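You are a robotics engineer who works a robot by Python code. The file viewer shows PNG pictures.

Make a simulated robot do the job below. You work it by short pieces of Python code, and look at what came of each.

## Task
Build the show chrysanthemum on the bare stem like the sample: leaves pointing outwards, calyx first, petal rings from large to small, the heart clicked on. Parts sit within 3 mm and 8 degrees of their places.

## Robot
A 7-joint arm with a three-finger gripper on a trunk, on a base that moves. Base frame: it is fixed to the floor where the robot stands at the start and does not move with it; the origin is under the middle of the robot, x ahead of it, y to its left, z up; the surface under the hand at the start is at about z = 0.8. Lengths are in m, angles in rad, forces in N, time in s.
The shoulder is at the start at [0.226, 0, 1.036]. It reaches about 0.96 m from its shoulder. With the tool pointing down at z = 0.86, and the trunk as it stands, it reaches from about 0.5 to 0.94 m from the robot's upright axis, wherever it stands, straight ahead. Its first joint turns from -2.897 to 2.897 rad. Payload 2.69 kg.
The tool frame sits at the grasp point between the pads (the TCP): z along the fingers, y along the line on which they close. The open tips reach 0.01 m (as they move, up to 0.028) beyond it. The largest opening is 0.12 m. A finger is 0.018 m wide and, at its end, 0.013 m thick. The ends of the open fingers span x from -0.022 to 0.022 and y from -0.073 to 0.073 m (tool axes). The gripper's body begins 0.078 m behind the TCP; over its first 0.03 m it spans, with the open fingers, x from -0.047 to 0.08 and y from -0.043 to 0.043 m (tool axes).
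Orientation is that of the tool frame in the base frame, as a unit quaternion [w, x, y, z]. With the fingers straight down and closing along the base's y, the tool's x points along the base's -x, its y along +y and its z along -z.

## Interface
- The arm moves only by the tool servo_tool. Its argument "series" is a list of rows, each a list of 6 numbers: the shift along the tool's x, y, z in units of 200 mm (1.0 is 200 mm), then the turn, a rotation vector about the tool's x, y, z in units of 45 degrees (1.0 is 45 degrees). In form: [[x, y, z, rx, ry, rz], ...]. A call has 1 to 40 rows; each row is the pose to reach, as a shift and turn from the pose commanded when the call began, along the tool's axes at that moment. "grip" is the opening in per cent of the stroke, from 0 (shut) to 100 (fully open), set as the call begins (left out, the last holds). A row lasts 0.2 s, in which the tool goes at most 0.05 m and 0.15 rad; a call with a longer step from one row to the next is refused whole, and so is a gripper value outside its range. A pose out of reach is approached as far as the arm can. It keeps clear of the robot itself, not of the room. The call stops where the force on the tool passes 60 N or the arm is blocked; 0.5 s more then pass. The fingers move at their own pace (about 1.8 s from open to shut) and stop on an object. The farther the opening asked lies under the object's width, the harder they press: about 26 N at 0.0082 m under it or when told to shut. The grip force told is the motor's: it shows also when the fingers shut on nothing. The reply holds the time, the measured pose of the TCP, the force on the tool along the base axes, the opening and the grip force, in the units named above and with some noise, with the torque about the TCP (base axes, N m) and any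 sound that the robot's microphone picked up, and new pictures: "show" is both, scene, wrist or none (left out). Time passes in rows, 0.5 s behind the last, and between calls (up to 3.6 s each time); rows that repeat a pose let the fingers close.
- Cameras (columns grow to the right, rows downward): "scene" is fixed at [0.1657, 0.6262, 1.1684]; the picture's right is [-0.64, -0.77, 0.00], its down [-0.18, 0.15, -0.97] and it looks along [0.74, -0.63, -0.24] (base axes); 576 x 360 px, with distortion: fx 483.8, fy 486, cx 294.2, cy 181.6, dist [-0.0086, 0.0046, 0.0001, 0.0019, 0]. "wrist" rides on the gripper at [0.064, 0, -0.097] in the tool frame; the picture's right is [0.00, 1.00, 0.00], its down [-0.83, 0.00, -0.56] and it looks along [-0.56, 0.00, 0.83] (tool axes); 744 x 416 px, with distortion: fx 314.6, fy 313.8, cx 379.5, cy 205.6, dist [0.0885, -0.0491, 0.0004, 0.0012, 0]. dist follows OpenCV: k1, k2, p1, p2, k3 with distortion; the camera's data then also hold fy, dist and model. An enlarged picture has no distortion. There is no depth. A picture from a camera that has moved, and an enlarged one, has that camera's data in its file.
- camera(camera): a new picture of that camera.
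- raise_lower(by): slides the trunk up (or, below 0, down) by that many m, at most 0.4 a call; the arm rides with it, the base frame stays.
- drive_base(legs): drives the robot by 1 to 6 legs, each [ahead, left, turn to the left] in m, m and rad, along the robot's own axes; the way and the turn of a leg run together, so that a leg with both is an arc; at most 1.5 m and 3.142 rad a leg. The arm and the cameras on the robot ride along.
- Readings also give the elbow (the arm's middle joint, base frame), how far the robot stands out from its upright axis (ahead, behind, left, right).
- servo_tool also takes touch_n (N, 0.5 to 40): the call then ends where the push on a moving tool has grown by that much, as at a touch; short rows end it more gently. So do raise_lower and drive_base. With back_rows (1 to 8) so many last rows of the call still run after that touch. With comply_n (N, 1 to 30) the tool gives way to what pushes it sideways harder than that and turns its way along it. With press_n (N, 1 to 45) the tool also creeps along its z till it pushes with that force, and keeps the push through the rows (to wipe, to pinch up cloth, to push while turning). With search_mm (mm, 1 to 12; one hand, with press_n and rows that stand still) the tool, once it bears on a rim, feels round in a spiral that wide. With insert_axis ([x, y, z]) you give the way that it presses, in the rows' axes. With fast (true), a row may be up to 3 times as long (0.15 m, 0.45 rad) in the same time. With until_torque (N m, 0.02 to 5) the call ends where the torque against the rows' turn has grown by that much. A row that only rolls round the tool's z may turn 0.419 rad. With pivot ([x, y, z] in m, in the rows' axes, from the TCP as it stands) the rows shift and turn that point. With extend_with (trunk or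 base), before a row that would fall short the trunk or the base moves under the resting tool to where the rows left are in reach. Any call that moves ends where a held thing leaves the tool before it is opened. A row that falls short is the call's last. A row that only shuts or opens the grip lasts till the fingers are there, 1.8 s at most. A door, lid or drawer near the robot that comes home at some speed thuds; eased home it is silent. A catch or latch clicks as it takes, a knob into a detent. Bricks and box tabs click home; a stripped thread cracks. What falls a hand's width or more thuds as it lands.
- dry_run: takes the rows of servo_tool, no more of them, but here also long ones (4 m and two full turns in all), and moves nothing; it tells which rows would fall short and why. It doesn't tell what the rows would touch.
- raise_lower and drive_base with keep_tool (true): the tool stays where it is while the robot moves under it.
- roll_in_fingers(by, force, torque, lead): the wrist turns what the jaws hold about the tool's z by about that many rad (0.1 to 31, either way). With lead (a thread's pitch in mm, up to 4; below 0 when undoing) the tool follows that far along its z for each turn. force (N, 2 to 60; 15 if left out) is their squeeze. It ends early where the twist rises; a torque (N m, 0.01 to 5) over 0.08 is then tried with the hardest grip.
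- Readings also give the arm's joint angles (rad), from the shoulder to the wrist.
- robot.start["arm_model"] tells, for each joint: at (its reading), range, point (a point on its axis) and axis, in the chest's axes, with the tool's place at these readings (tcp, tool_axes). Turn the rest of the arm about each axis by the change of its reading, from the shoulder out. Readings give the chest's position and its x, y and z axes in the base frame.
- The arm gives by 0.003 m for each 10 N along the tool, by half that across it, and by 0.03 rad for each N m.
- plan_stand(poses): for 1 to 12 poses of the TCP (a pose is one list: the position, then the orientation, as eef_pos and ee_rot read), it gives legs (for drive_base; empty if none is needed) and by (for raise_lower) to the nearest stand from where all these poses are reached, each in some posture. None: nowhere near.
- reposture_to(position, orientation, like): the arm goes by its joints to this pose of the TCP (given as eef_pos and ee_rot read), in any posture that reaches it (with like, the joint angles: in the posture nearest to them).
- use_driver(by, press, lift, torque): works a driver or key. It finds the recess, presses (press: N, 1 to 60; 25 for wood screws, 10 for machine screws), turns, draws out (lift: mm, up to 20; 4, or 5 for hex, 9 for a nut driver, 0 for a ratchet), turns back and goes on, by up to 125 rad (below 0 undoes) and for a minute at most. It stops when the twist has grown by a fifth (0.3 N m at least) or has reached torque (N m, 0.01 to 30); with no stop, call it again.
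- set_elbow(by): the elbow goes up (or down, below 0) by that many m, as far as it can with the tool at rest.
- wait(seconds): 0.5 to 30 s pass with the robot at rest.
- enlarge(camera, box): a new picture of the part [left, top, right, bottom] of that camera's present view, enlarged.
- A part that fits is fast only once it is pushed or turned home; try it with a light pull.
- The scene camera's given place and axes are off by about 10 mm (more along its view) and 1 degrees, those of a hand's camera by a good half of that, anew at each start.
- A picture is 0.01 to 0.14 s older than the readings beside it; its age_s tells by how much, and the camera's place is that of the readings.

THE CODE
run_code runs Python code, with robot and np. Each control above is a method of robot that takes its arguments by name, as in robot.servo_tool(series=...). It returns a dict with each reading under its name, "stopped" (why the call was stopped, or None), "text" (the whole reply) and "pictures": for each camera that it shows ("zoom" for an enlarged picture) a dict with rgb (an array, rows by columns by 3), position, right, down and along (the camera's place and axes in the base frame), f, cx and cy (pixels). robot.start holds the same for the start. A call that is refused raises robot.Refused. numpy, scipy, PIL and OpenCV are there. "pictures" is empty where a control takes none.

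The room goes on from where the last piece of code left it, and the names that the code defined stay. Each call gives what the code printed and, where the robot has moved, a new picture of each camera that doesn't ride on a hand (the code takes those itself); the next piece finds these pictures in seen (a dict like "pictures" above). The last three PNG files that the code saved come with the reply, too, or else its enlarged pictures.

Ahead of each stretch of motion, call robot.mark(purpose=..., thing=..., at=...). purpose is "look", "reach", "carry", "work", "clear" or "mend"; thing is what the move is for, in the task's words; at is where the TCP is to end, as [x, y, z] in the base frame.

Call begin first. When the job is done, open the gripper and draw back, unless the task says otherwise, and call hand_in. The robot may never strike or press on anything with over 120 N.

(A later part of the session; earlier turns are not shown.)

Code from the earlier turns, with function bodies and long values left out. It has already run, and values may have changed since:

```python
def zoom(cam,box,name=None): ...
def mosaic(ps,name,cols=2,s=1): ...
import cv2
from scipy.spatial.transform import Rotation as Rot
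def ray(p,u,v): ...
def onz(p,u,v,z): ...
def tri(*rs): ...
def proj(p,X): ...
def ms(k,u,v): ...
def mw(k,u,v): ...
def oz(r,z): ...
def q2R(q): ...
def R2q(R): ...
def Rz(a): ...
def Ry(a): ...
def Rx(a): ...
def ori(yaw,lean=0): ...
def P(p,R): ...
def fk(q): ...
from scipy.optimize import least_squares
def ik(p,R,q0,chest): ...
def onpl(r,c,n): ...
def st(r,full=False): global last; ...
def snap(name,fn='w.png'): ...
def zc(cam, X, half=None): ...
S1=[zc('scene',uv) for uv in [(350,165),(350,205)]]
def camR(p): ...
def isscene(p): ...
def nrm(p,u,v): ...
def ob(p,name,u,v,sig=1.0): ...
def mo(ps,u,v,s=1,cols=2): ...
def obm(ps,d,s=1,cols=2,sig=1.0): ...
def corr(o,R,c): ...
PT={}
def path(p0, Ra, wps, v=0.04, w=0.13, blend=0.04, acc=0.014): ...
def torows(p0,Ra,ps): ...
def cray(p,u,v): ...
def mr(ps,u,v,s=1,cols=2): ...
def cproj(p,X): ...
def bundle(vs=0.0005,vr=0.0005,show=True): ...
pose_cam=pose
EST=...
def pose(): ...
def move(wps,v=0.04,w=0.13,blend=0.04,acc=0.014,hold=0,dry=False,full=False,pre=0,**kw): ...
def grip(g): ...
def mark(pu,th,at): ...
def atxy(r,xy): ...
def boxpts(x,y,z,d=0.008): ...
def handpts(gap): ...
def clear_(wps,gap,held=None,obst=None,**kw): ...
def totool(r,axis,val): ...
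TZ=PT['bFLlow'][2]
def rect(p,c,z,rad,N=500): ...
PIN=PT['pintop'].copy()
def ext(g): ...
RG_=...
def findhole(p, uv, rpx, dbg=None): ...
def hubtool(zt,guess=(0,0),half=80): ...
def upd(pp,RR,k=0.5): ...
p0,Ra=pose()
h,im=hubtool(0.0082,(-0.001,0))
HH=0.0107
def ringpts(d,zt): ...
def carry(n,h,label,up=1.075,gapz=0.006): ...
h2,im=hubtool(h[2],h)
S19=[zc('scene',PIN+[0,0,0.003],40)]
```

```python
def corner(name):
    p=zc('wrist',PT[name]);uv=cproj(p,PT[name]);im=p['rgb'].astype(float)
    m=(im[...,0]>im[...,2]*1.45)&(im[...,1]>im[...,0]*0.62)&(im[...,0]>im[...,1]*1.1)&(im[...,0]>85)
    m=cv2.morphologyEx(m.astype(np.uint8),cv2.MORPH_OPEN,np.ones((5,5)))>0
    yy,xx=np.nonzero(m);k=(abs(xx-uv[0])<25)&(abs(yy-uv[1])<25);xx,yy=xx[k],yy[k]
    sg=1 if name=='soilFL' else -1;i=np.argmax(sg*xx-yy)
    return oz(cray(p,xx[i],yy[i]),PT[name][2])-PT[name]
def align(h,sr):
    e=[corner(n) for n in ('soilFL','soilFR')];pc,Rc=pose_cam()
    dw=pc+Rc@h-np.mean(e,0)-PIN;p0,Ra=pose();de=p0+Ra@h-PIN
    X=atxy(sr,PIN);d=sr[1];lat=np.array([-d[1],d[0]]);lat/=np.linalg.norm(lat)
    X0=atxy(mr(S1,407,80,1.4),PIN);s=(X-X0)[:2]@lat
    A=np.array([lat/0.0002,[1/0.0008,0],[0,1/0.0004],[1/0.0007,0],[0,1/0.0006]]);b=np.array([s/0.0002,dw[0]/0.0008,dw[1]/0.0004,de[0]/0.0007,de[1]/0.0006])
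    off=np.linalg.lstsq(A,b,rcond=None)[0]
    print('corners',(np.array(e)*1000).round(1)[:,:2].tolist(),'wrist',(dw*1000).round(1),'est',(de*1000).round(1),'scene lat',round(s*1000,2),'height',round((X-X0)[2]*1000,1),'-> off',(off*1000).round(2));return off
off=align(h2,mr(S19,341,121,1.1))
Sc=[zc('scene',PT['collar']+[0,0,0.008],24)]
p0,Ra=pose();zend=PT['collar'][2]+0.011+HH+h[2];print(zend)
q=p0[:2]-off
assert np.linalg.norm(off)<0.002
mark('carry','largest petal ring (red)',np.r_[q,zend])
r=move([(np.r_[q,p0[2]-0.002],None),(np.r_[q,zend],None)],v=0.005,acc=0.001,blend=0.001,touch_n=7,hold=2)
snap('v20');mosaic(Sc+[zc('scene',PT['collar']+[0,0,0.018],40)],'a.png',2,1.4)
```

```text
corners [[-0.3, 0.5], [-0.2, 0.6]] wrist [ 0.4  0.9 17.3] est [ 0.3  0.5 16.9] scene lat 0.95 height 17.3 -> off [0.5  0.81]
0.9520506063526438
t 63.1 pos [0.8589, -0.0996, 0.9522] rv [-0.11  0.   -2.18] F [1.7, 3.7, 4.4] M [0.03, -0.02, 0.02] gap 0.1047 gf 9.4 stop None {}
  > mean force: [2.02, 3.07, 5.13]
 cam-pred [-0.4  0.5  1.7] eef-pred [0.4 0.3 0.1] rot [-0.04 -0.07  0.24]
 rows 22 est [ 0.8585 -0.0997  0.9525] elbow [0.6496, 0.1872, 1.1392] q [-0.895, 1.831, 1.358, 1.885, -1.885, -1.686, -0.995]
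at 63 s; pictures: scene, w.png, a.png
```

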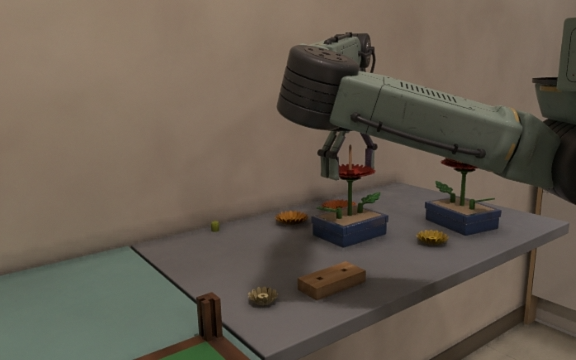

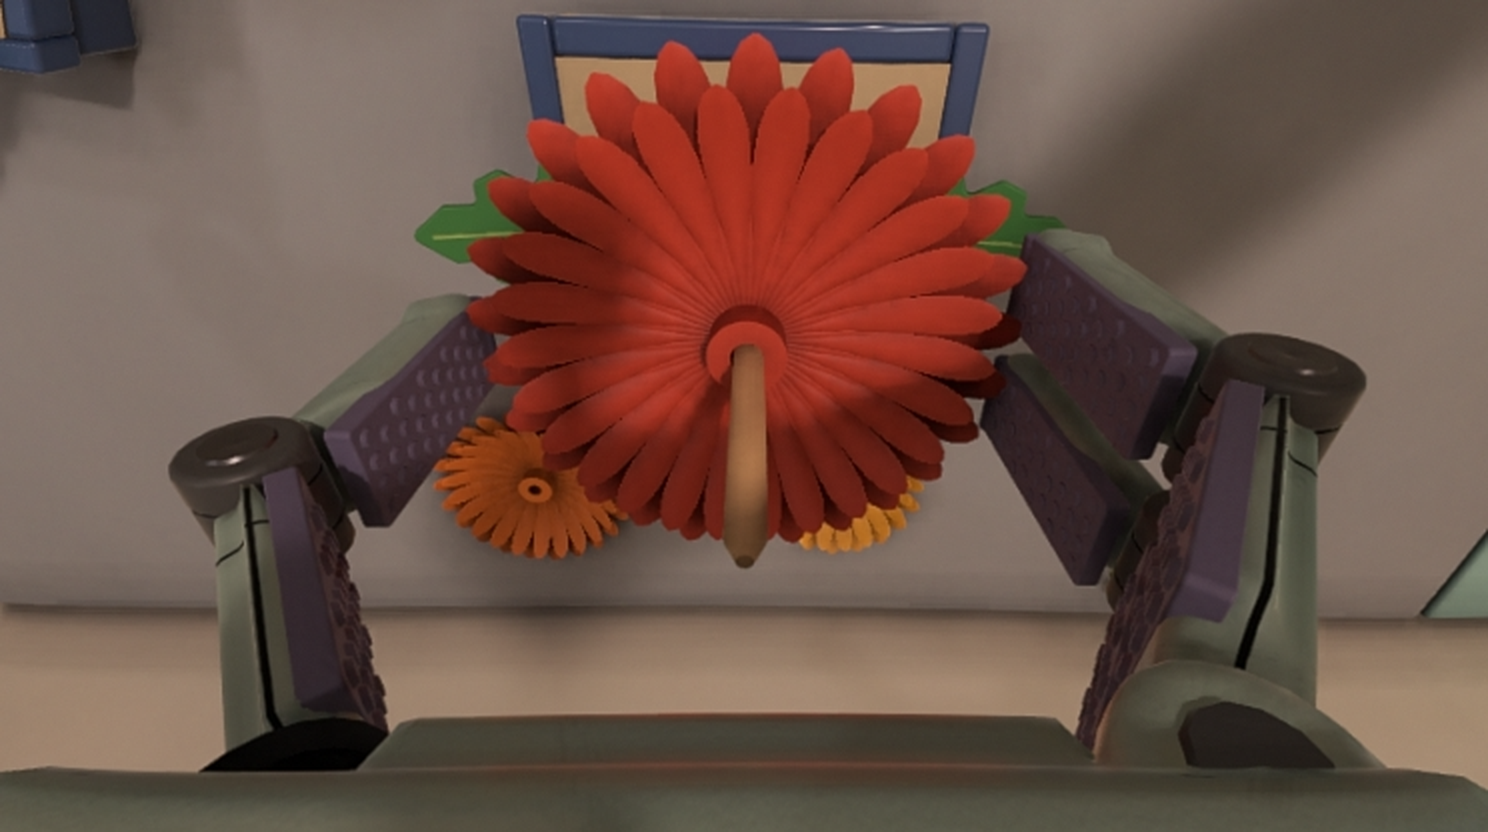

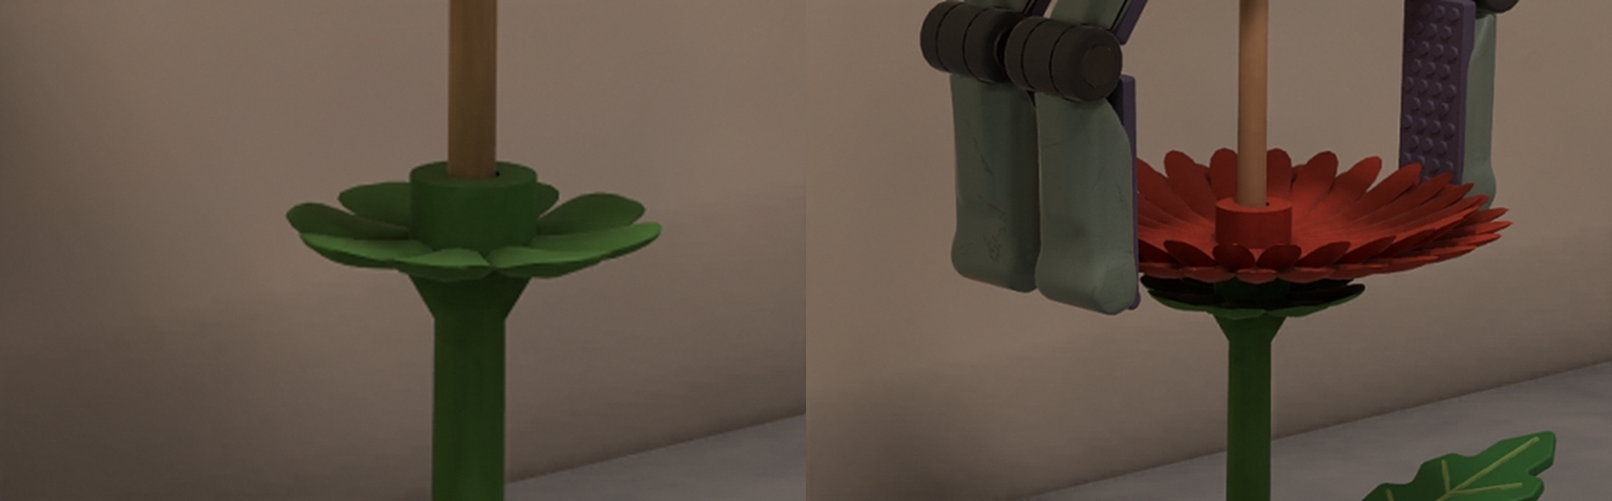

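```python
S20=[Sc[0],zc('scene',PT['collar']+[0,0,0.018],40)]
print(atxy(mr(S20,473,174,1.4),PIN),atxy(mr(S20,1253,203.5,1.4),PIN),PT['collar'])
p0,Ra=pose()
mark('clear','largest petal ring (red)',p0);grip(100)
n='orange';d,zr,yw=RG_[n];Rg=ori(yw);tg=np.r_[PT[n][:2],TZ+zr-0.005+ext(d-0.001)];print(tg)
wp=[(np.r_[p0[:2],1.06],Ra),(np.r_[tg[:2],1.02],Rg),(tg+[0,0,0.03],Rg)]
clear_(wp,0.115,blend=[0.04,0.08],acc=0.008,obst=dict(fl=(PIN,0.055,0.952)))
mark('reach','second petal ring (orange)',tg)
r=move(wp,blend=[0.04,0.08],acc=0.008)
h,im=hubtool(pose()[0][2]-PT[n][2]);snap('v21');mosaic([im,zc('scene',PT['collar']+[0,0,0.03],48)],'a.png',2,1.1)
```

```text
[ 0.8588 -0.0997  0.9341] [ 0.8587 -0.0998  0.9453] [ 0.8589 -0.0996  0.9222]
t 64.3 pos [0.8589, -0.0995, 0.9522] rv [-0.11  0.   -2.18] F [0.0, -0.2, 0.5] M [0.02, 0.01, -0.01] gap 0.12 gf 0.1 stop None {}
 cam-pred [-0.4  0.4  1.3] eef-pred [ 0.4  0.2 -0.3] rot [-0.04 -0.02  0.14]
[ 1.0039 -0.2148  0.8262]
clearance {'pin': (np.float64(0.034), 5), 'sam': (np.float64(0.141), 2), 'samtop': (np.float64(0.161), 4), 'fl': (np.float64(0.002), 1)} of 16
t 67.8 pos [1.0045, -0.2141, 0.857] rv [0.23 0.   0.46] F [-0.1, 0.3, 0.7] M [-0.04, -0.01, 0.02] gap 0.12 gf 0.2 stop None {}
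 cam-pred [0.8 2.3 0.3] eef-pred [0.6 0.7 0.8] rot [ 0.27  0.07 -0.16]
 rows 16 est [ 1.0043 -0.214   0.8565] elbow [0.7485, 0.0407, 1.0834] q [-0.38, 1.707, 1.607, 1.269, -1.709, -1.58, -0.894]
hub tool mm [ 0.86 -0.88 47.31] ell [359.7 198.7  31.3  29.7] r mm 3.34
at 68 s; pictures: scene, w.png, a.png
```

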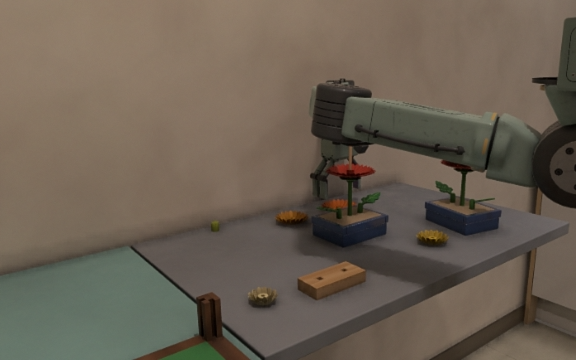

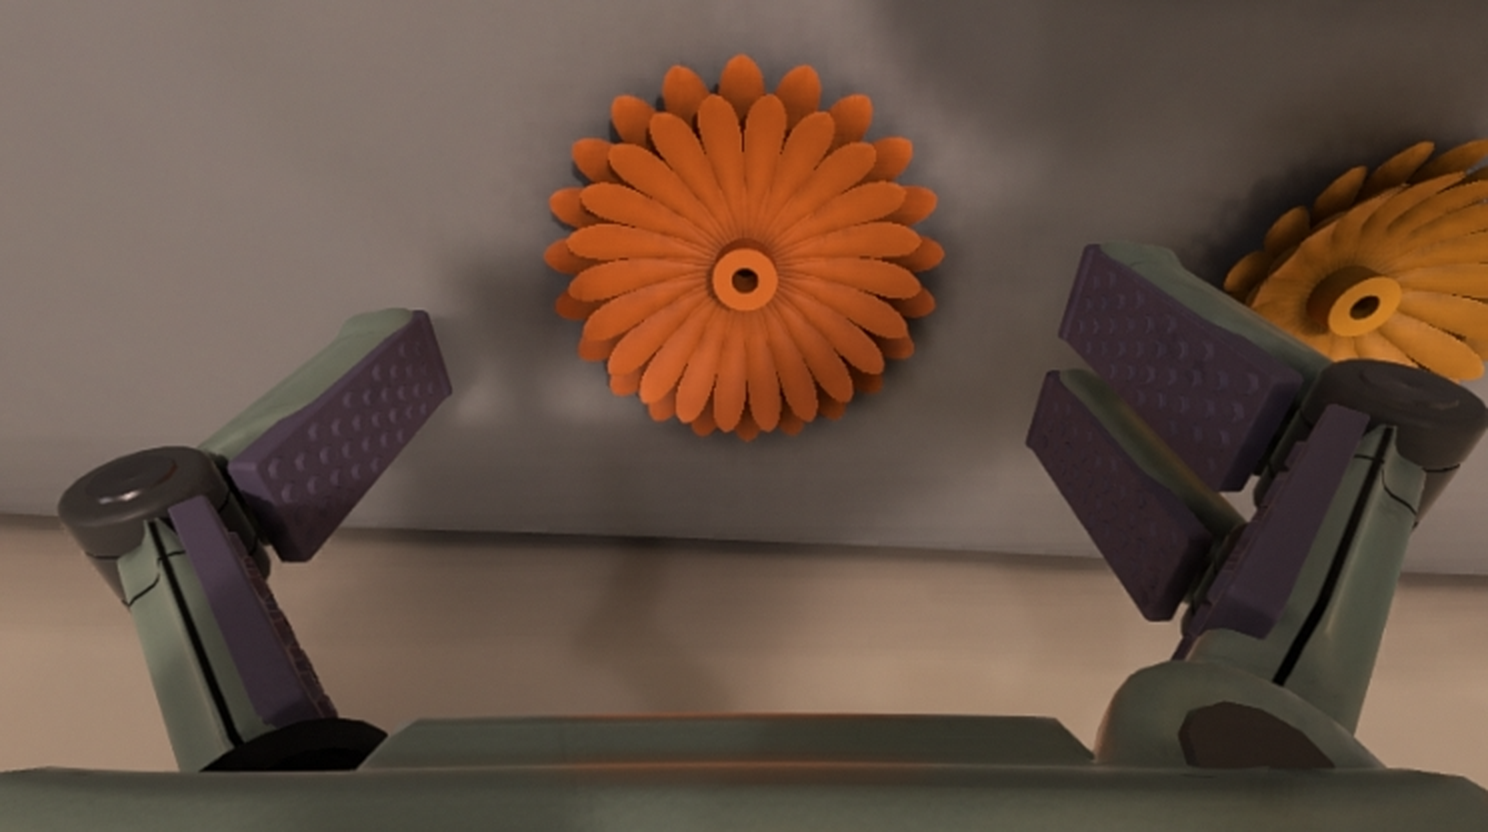

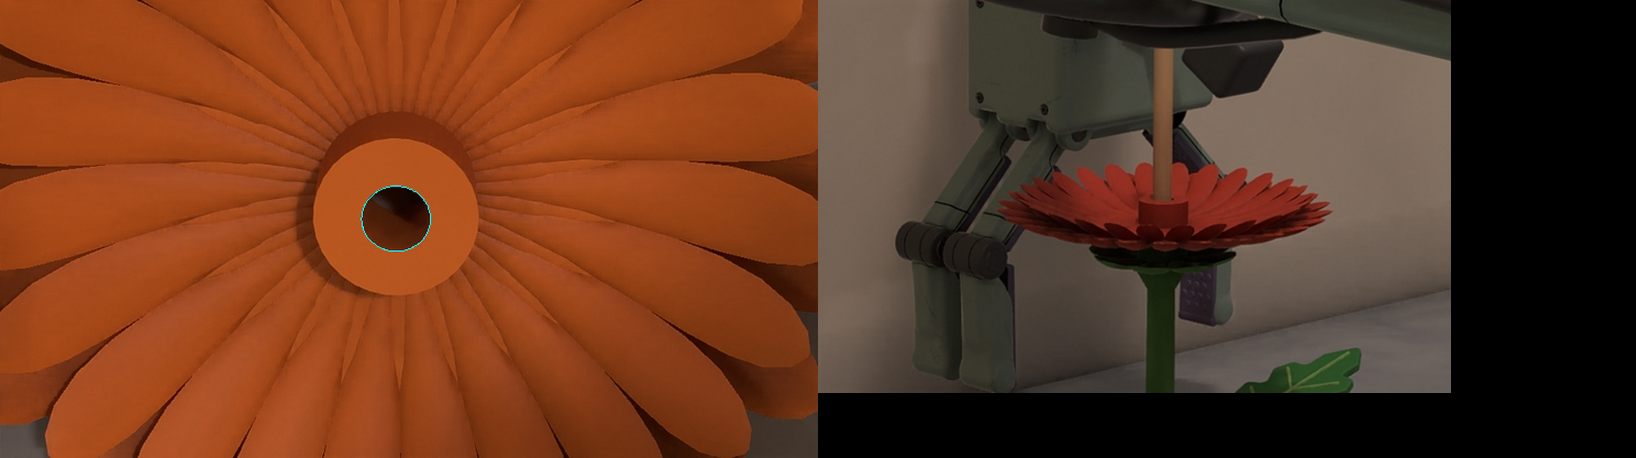

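```python
HH=0.011
RG_['orange']=(0.095,0.012,2.0);Rg=ori(2.0)
p0,Ra=pose();tg=np.r_[(p0+Ra@h)[:2],tg[2]]
r=move([(tg,Rg)],v=0.012,acc=0.005,grip=88)
r=grip(73.5)
h,im=hubtool(pose()[0][2]-PT[n][2]);snap('v22','b.png')
if r['gripper_force']>6 and np.linalg.norm(h[:2])<0.003:
    r=carry(n,h,'second petal ring (orange)',1.075)
    h2,im=hubtool(h[2],h);snap('v23');SS=[zc('scene',PIN+[0,0,0.008],32)];mosaic(SS,'a.png',1,2)
```

```text
t 69.1 pos [1.0026, -0.2157, 0.8255] rv [ 0.34 -0.11  1.83] F [0.0, 0.0, 0.2] M [0.0, 0.03, 0.02] gap 0.1059 gf 0.1 stop None {}
 cam-pred [-0.2 -1.2 -0.8] eef-pred [-0.8 -0.8 -0.7] rot [ 0.25 -0.02 -0.17]
 rows 5 est [ 1.0032 -0.2154  0.8258] elbow [0.7512, 0.0408, 1.0726] q [-0.38, 1.676, 1.646, 1.285, -1.689, -1.531, -0.929]
t 70.2 pos [1.0029, -0.2153, 0.8259] rv [ 0.11 -0.11  2.41] F [0.8, 0.7, -0.2] M [0.04, 0.0, -0.01] gap 0.0942 gf 15.3 stop None {}
 cam-pred [-0.2 -2.  -0.3] eef-pred [-0.3  0.1  0.1] rot [ 0.01 -0.08  0.47]
hub tool mm [-0.18  0.09 16.64] ell [366.  208.2  37.5  33.5] r mm 3.34
clearance {'pin': (np.float64(0.004), 16), 'sam': (np.float64(0.143), 0), 'samtop': (np.float64(0.163), 0)} of 17
t 73.9 pos [0.8601, -0.0999, 1.0317] rv [-0.11 -0.11  1.83] F [0.2, -0.1, -0.6] M [-0.01, 0.0, -0.01] gap 0.0942 gf 15.9 stop None {}
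 cam-pred [ 1.2 -0.2  0.3] eef-pred [ 1.  -0.2 -0.1] rot [-0.07 -0.08 -0.17]
 rows 18 est [ 0.8596 -0.0998  1.0319] elbow [0.6431, 0.1771, 1.1759] q [-0.874, 1.932, 1.253, 1.77, -1.997, -1.789, -1.031]
hub tool mm [-0.19  0.09 16.64] ell [365.9 208.2  37.5  33.5] r mm 3.35
at 74 s; pictures: scene, b.png, w.png, a.png
```

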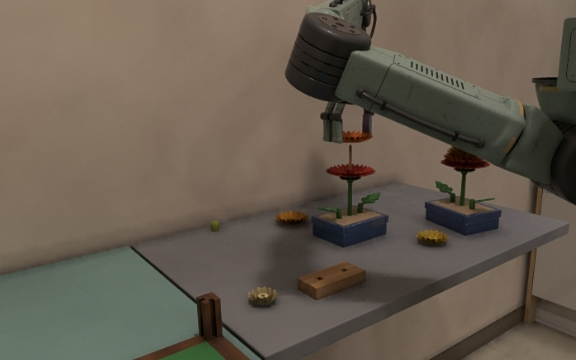

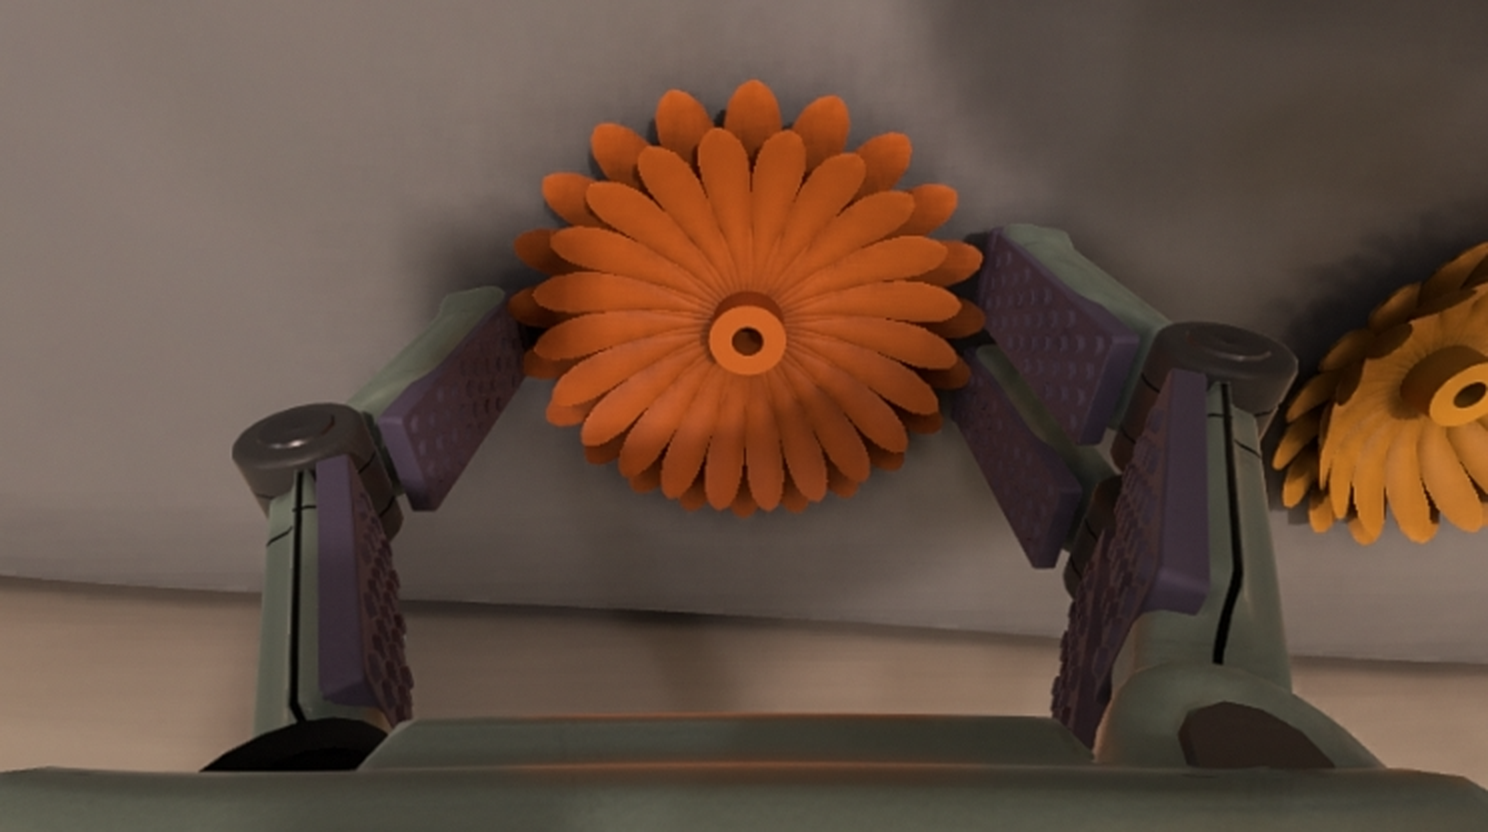

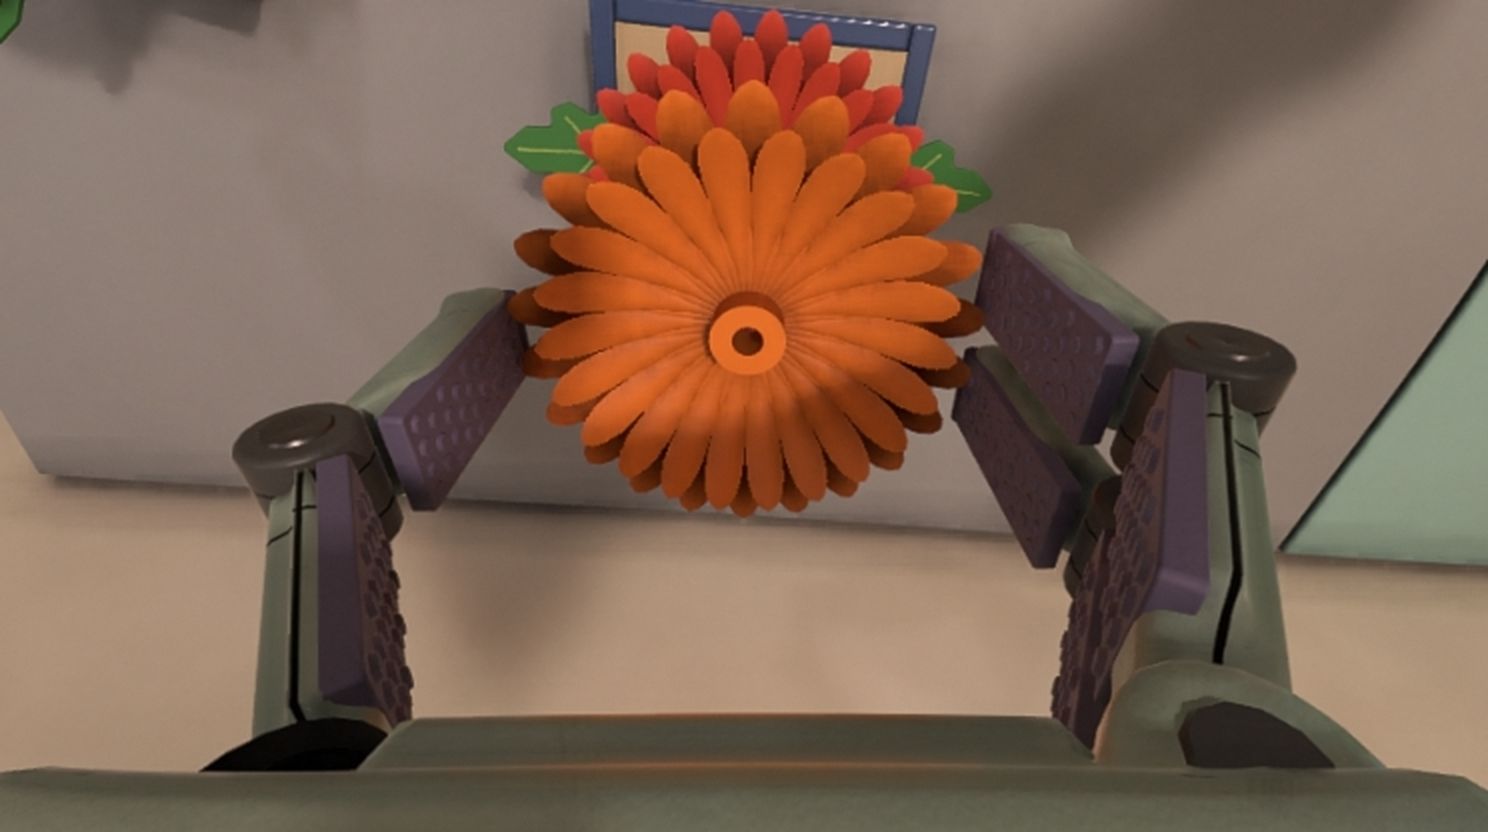

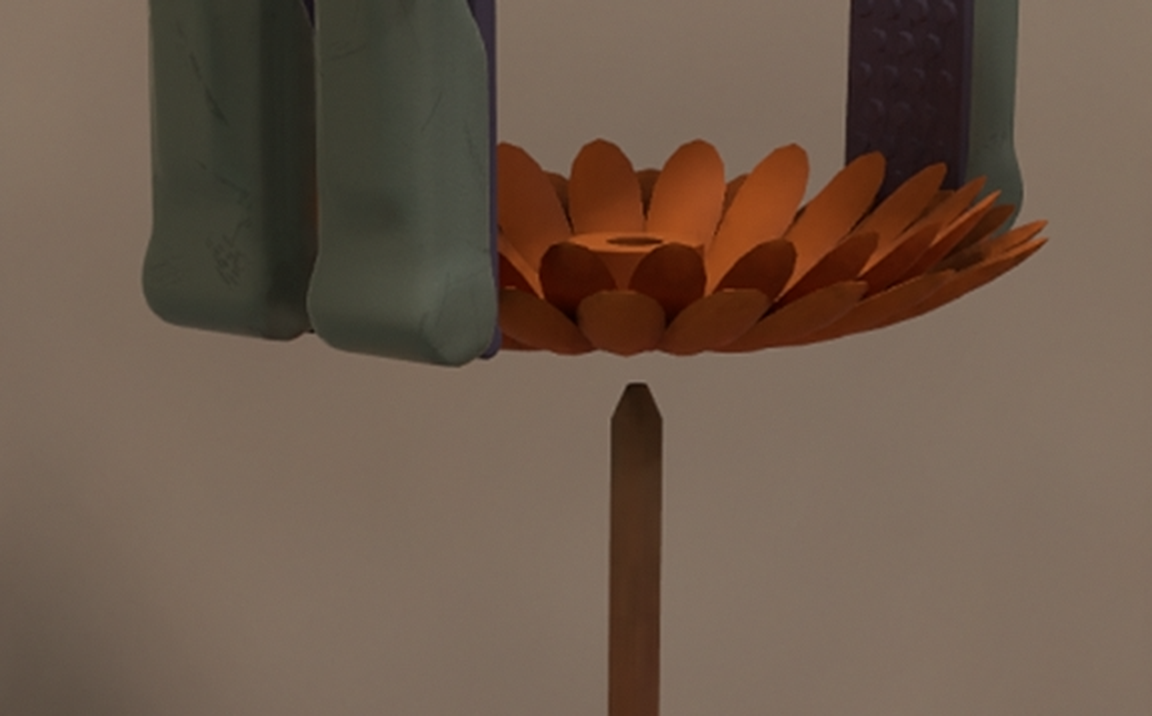

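```python
def thread(h,off,base,label,extra=0.0005):
    p0,Ra=pose();zend=base+HH+h[2]+extra;q=p0[:2]-off
    assert np.linalg.norm(off)<0.002
    mark('carry',label,np.r_[q,zend])
    return move([(np.r_[q,p0[2]-0.002],None),(np.r_[q+[0.0004,0.0001],zend],None)],v=0.005,acc=0.0012,blend=0.001,touch_n=7,hold=1)
off=align(h2,mr(SS,635,241,2))
r=thread(h2,off,0.9453,'second petal ring (orange)')
snap('v24');SS=[zc('scene',PT['collar']+[0,0,0.03],36)];mosaic(SS,'a.png',1,2)
```

```text
corners [[0.4, 0.8], [0.3, 0.4]] wrist [ 1.2 -0.8 17.3] est [ 0.9 -0.1 17.1] scene lat 0.42 height 17.1 -> off [ 1.08 -0.54]
t 78.0 pos [0.8595, -0.0996, 0.9725] rv [-0.11 -0.11  1.83] F [0.6, 0.4, 3.1] M [0.0, 0.03, 0.0] gap 0.0942 gf 14.9 stop None {}
 cam-pred [-1.1 -1.3 -0.7] eef-pred [ 0.5 -0.5 -0.9] rot [-0.   -0.1  -0.05]
 rows 17 est [ 0.8588 -0.0996  0.973 ] elbow [0.647, 0.1861, 1.1469] q [-0.894, 1.857, 1.332, 1.866, -1.915, -1.705, -1.061]
at 78 s; pictures: scene, w.png, a.png
```

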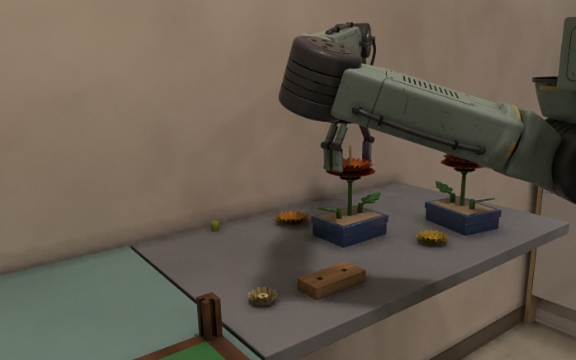

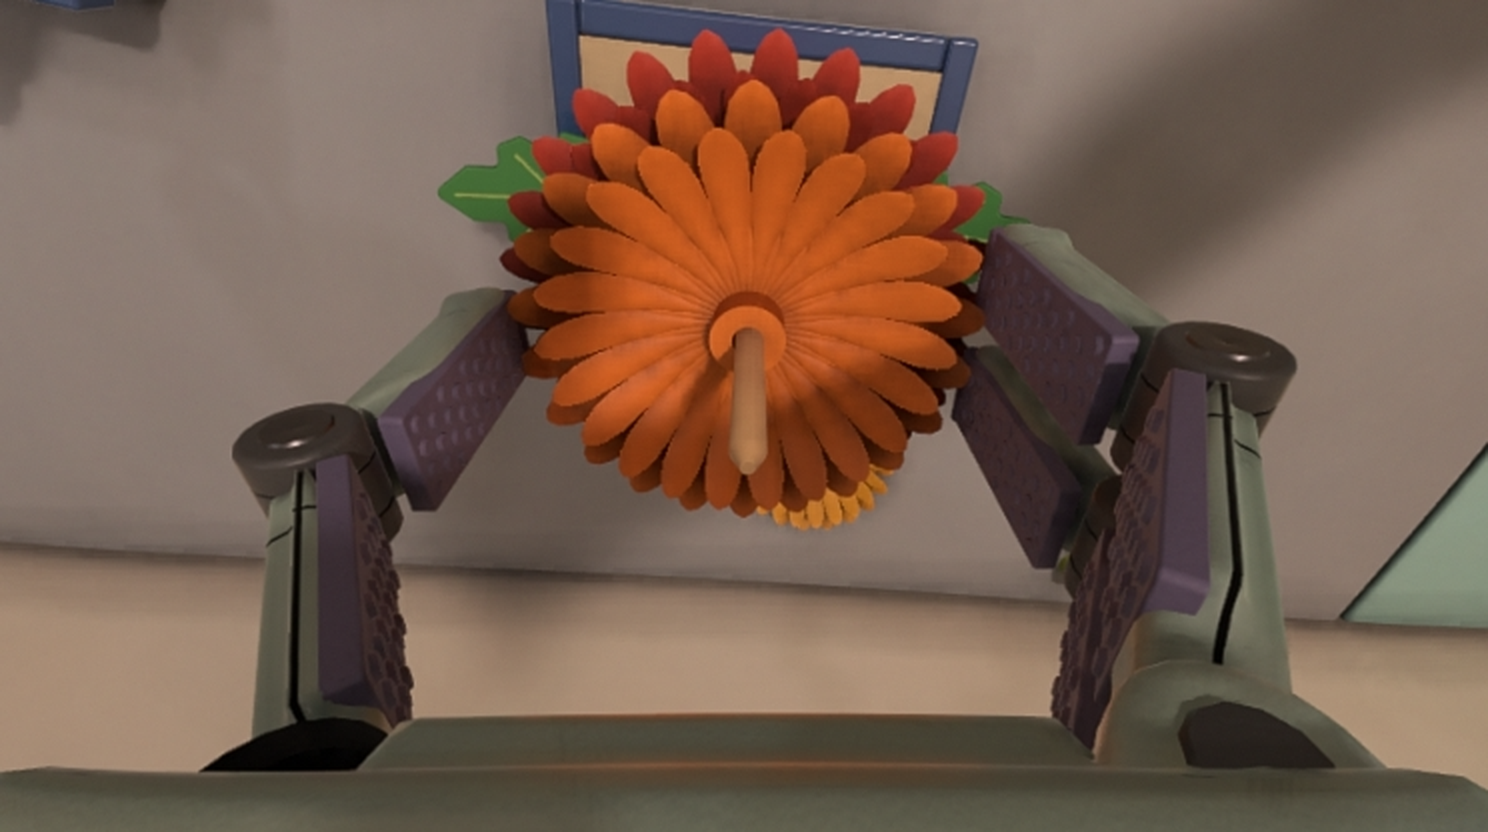

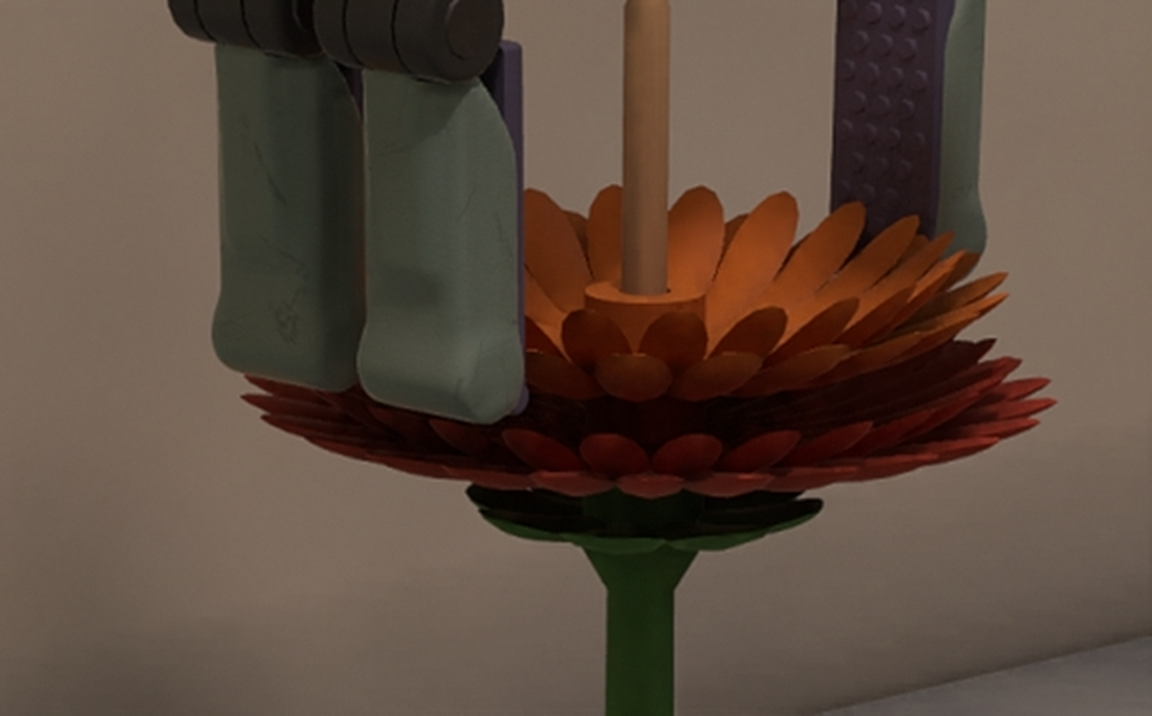

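```python
print('hub top',atxy(mr(SS,645,292,2),PIN))
p0,Ra=pose()
mark('clear','second petal ring (orange)',p0);grip(88)
n='amber';d,zr,yw=RG_[n];Rg=ori(-23);tg=np.r_[PT[n][:2],TZ+zr-0.0045+ext(d-0.001)];print(tg)
p0,Ra=pose()
wp=[(np.r_[p0[:2],1.06],Ra),(np.r_[tg[:2],1.04],Rg),(tg,Rg)]
H=handpts(0.106)
for a_,B_ in path(p0,Ra,wp,blend=[0.04,0.08],acc=0.008):
    W=H@B_.T+a_;print(round(np.hypot(np.maximum(np.linalg.norm(W[:,:2]-PIN[:2],axis=1)-0.054,0),np.maximum(W[:,2]-0.965,0)).min(),3),end=' ')
clear_(wp,0.106,blend=[0.04,0.08],acc=0.008)
mark('reach','third petal ring (amber)',tg)
r=move(wp,blend=[0.04,0.08],acc=0.008)
h,im=hubtool(pose()[0][2]-PT[n][2]);snap('v25')
```

```text
hub top [ 0.8588 -0.0997  0.956 ]
t 78.8 pos [0.8584, -0.0999, 0.9715] rv [-0.11 -0.11  1.83] F [-0.5, -0.5, -0.2] M [0.0, 0.03, 0.01] gap 0.1052 gf 0.1 stop None {}
 cam-pred [ 0.7 -0.2 -0.7] eef-pred [-0.4 -0.3 -1.5] rot [-0.06 -0.08 -0.1 ]
[ 1.0108 -0.0615  0.8316]
0.0 0.0 0.015 0.041 0.062 0.059 0.058 0.058 0.059 0.062 0.055 0.03 0.025 0.025 0.025 0.025 clearance {'pin': (np.float64(0.045), 0), 'sam': (np.float64(0.148), 0), 'samtop': (np.float64(0.168), 0)} of 16
t 82.5 pos [1.0114, -0.0628, 0.8293] rv [ -0.12   0.12 -22.96] F [0.5, -0.3, -0.6] M [0.02, -0.05, 0.0] gap 0.1052 gf 0.1 stop None {}
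 cam-pred [ 0.5 -0.2 -0.8] eef-pred [ 0.6 -1.3 -2.3] rot [-0.04  0.19  0.01]
 rows 16 est [ 1.0111 -0.0619  0.8308] elbow [0.71, 0.1376, 1.0493] q [-0.667, 1.614, 1.55, 1.346, -1.611, -1.604, -0.276]
hub tool mm [-0.38  0.62 21.68] ell [372.1 210.5  36.4  33. ] r mm 3.37
at 82 s; pictures: scene, w.png
```

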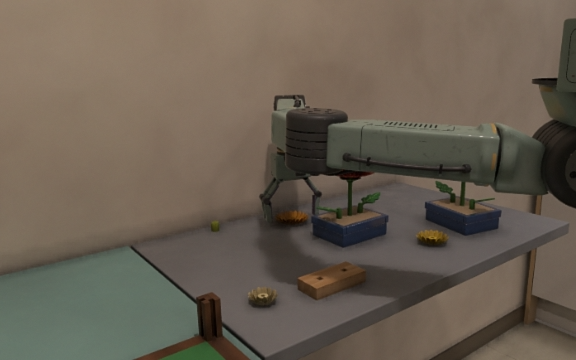

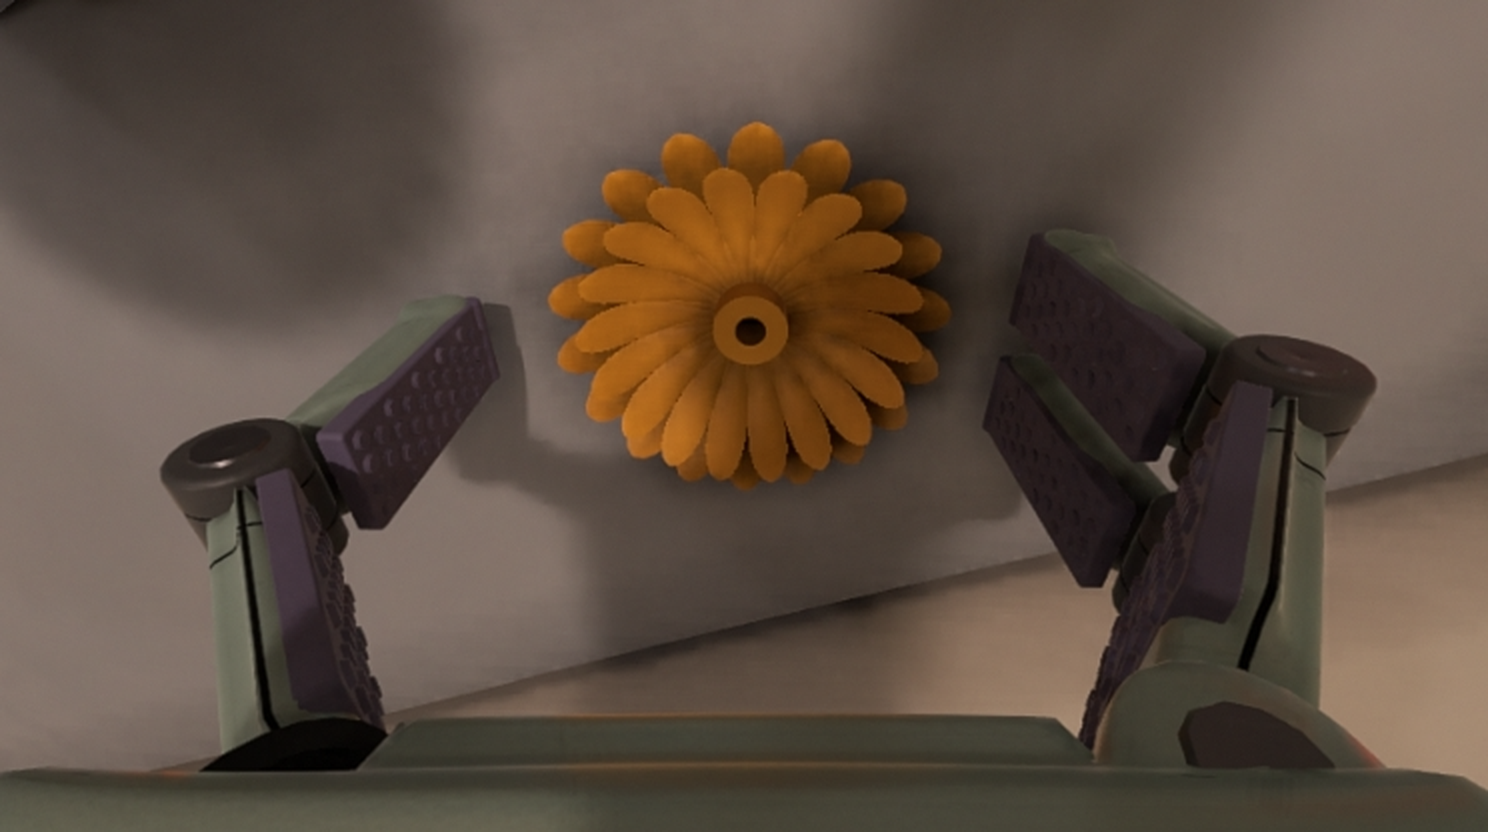

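```python
def carry(n,h,label,up=1.075,gapz=0.006,yaw=0,top=0.965,dry=False):
    p0,Ra=pose();Rg=ori(yaw);tP=PIN+[0.0,0,gapz+HH]-Rg@h
    wp=[(np.r_[p0[:2],up],Ra),(np.r_[tP[:2],up],Rg),(tP,Rg)]
    clear_(wp,RG_[n][0],ringpts(RG_[n][0],h[2]),obst=dict(fl=(PIN,0.054,top)),blend=[0.11,0.05],acc=0.007)
    if dry: return
    mark('carry',label,tP)
    return move(wp,blend=[0.11,0.05],acc=0.007,hold=1)
r=grip(62)
h,im=hubtool(pose()[0][2]-PT[n][2]);snap('v26',None)
if r['gripper_force']>6 and np.linalg.norm(h[:2])<0.003:
    r=carry(n,h,'third petal ring (amber)',1.08)
    h2,im=hubtool(h[2],h);SS=[zc('scene',PIN+[0,0,0.0],36)];mosaic(SS,'a.png',1,2)
snap('v27')
```

```text
t 83.7 pos [1.0113, -0.0628, 0.8295] rv [ -0.12   0.12 -22.96] F [0.8, 0.1, 0.5] M [-0.02, -0.05, 0.0] gap 0.0788 gf 10.0 stop None {}
 cam-pred [0.2 0.2 0.2] eef-pred [ 0.2 -0.9 -1.3] rot [-0.02  0.13  0.01]
hub tool mm [-0.1  -0.04 21.56] ell [365.  208.3  36.6  32.9] r mm 3.39
clearance {'pin': (np.float64(0.004), 15), 'sam': (np.float64(0.164), 15), 'samtop': (np.float64(0.177), 15), 'fl': (np.float64(0.025), 0)} of 16
t 87.2 pos [0.859, -0.0984, 1.0364] rv [-0.11  0.   -0.11] F [-0.3, 0.1, 0.0] M [-0.02, 0.0, -0.01] gap 0.0788 gf 10.6 stop None {}
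 cam-pred [ 0.7  1.1 -1.3] eef-pred [ 0.1  1.1 -0.3] rot [-0.13  0.02 -0.11]
 rows 17 est [ 0.8591 -0.099   1.0363] elbow [0.6444, 0.1761, 1.1721] q [-0.874, 1.927, 1.241, 1.765, -1.997, -1.803, -0.997]
hub tool mm [-0.11 -0.04 21.56] ell [365.  208.5  36.4  33.1] r mm 3.38
at 87 s; pictures: scene, a.png, w.png
```

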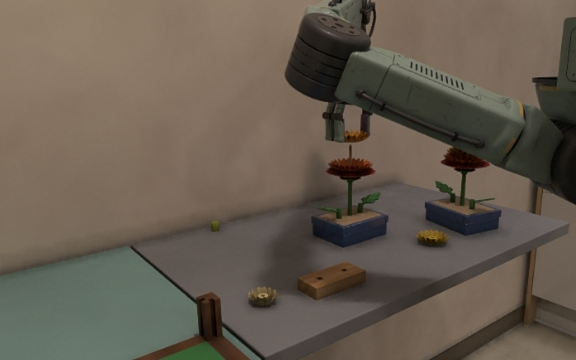

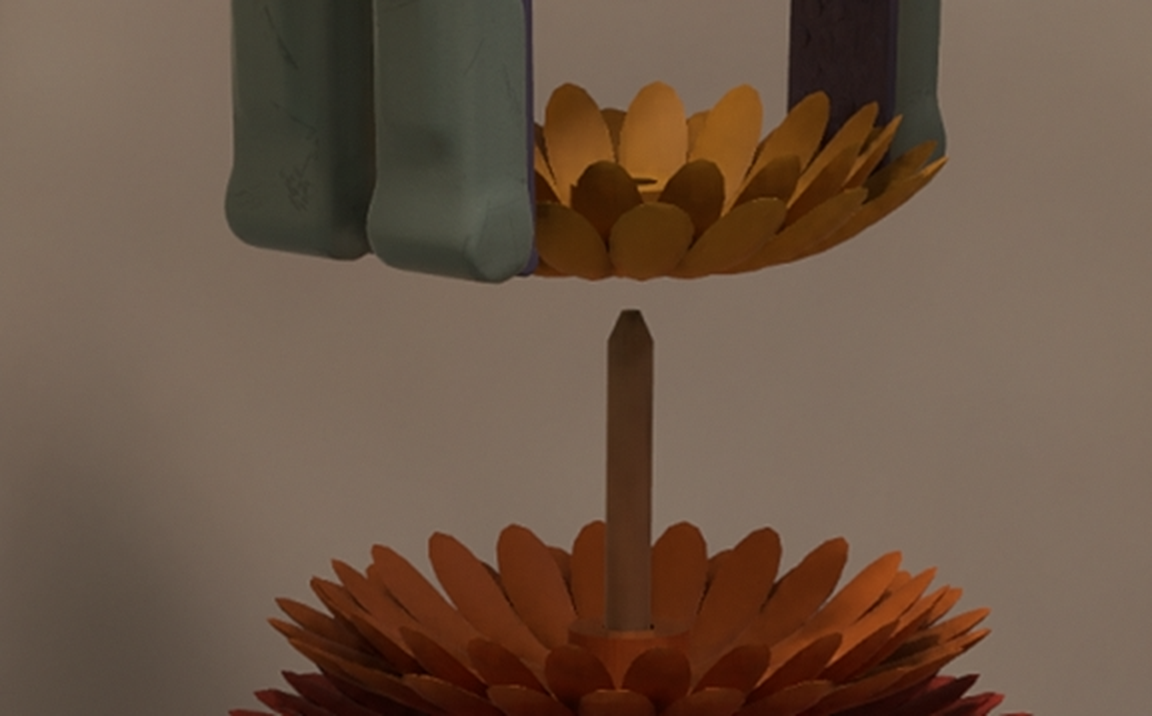

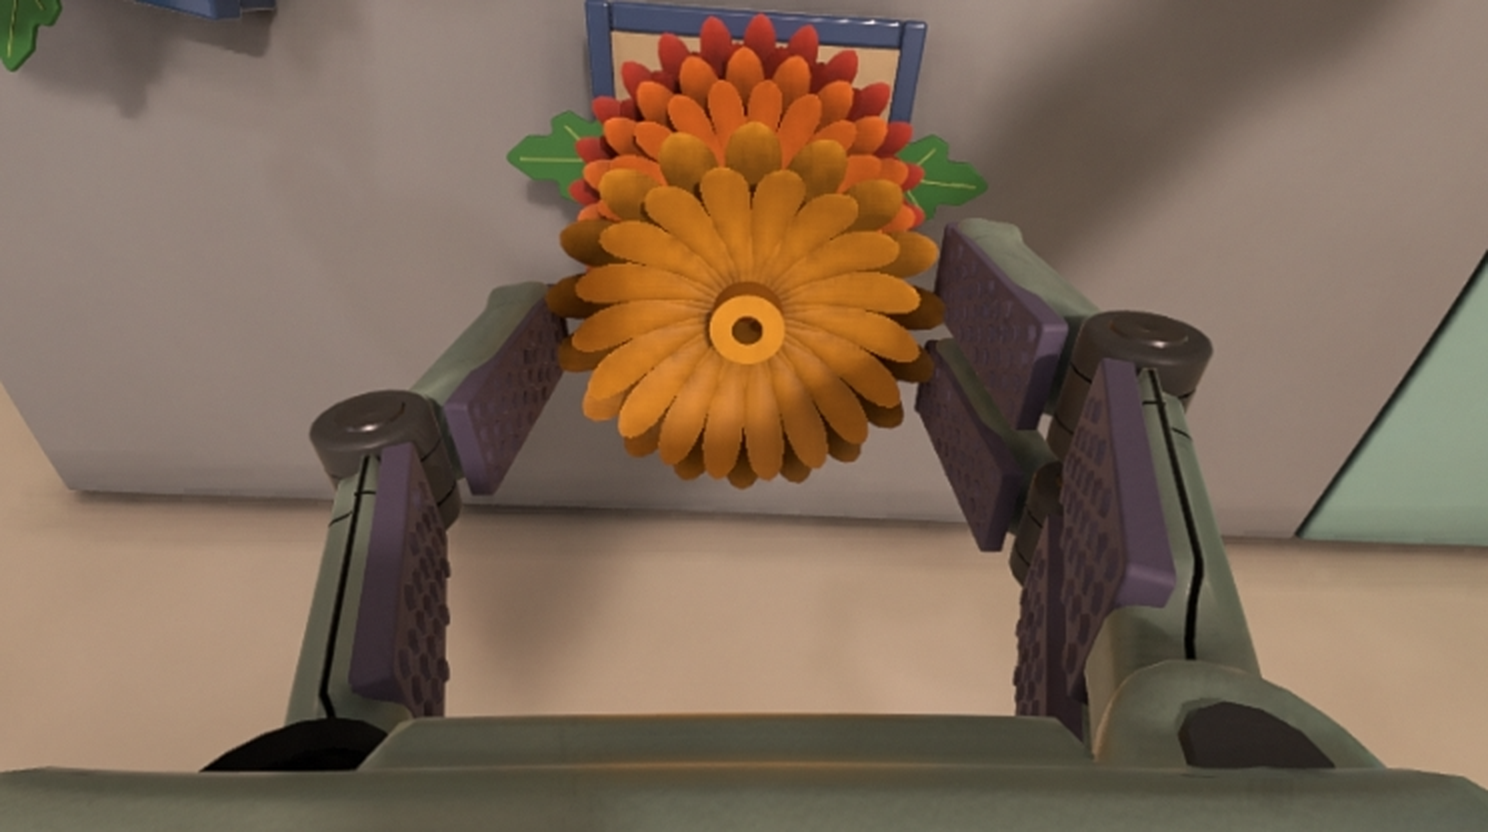

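```python
off=align(h2,mr(SS,631.5,181,2))
r=thread(h2,off,0.9562,'third petal ring (amber)')
snap('v28');SS=[zc('scene',PT['collar']+[0,0,0.04],36)];mosaic(SS,'a.png',1,2)
```

```text
corners [[0.7, 0.5], [0.4, 0.6]] wrist [ 0.1  0.5 15.7] est [ 0.2  0.6 16.6] scene lat 0.13 height 17.4 -> off [-0.14  0.43]
t 90.4 pos [0.8597, -0.0995, 0.9897] rv [-0.11  0.   -0.11] F [0.4, 0.6, 0.4] M [0.02, 0.04, 0.03] gap 0.0788 gf 10.3 stop None {}
 cam-pred [ 0.4  0.7 -0.3] eef-pred [ 0.1 -0.2  0.4] rot [-0.04  0.02 -0.06]
 rows 15 est [ 0.8597 -0.0992  0.9893] elbow [0.6468, 0.1825, 1.1548] q [-0.887, 1.873, 1.304, 1.836, -1.937, -1.737, -1.018]
at 90 s; pictures: scene, w.png, a.png
```

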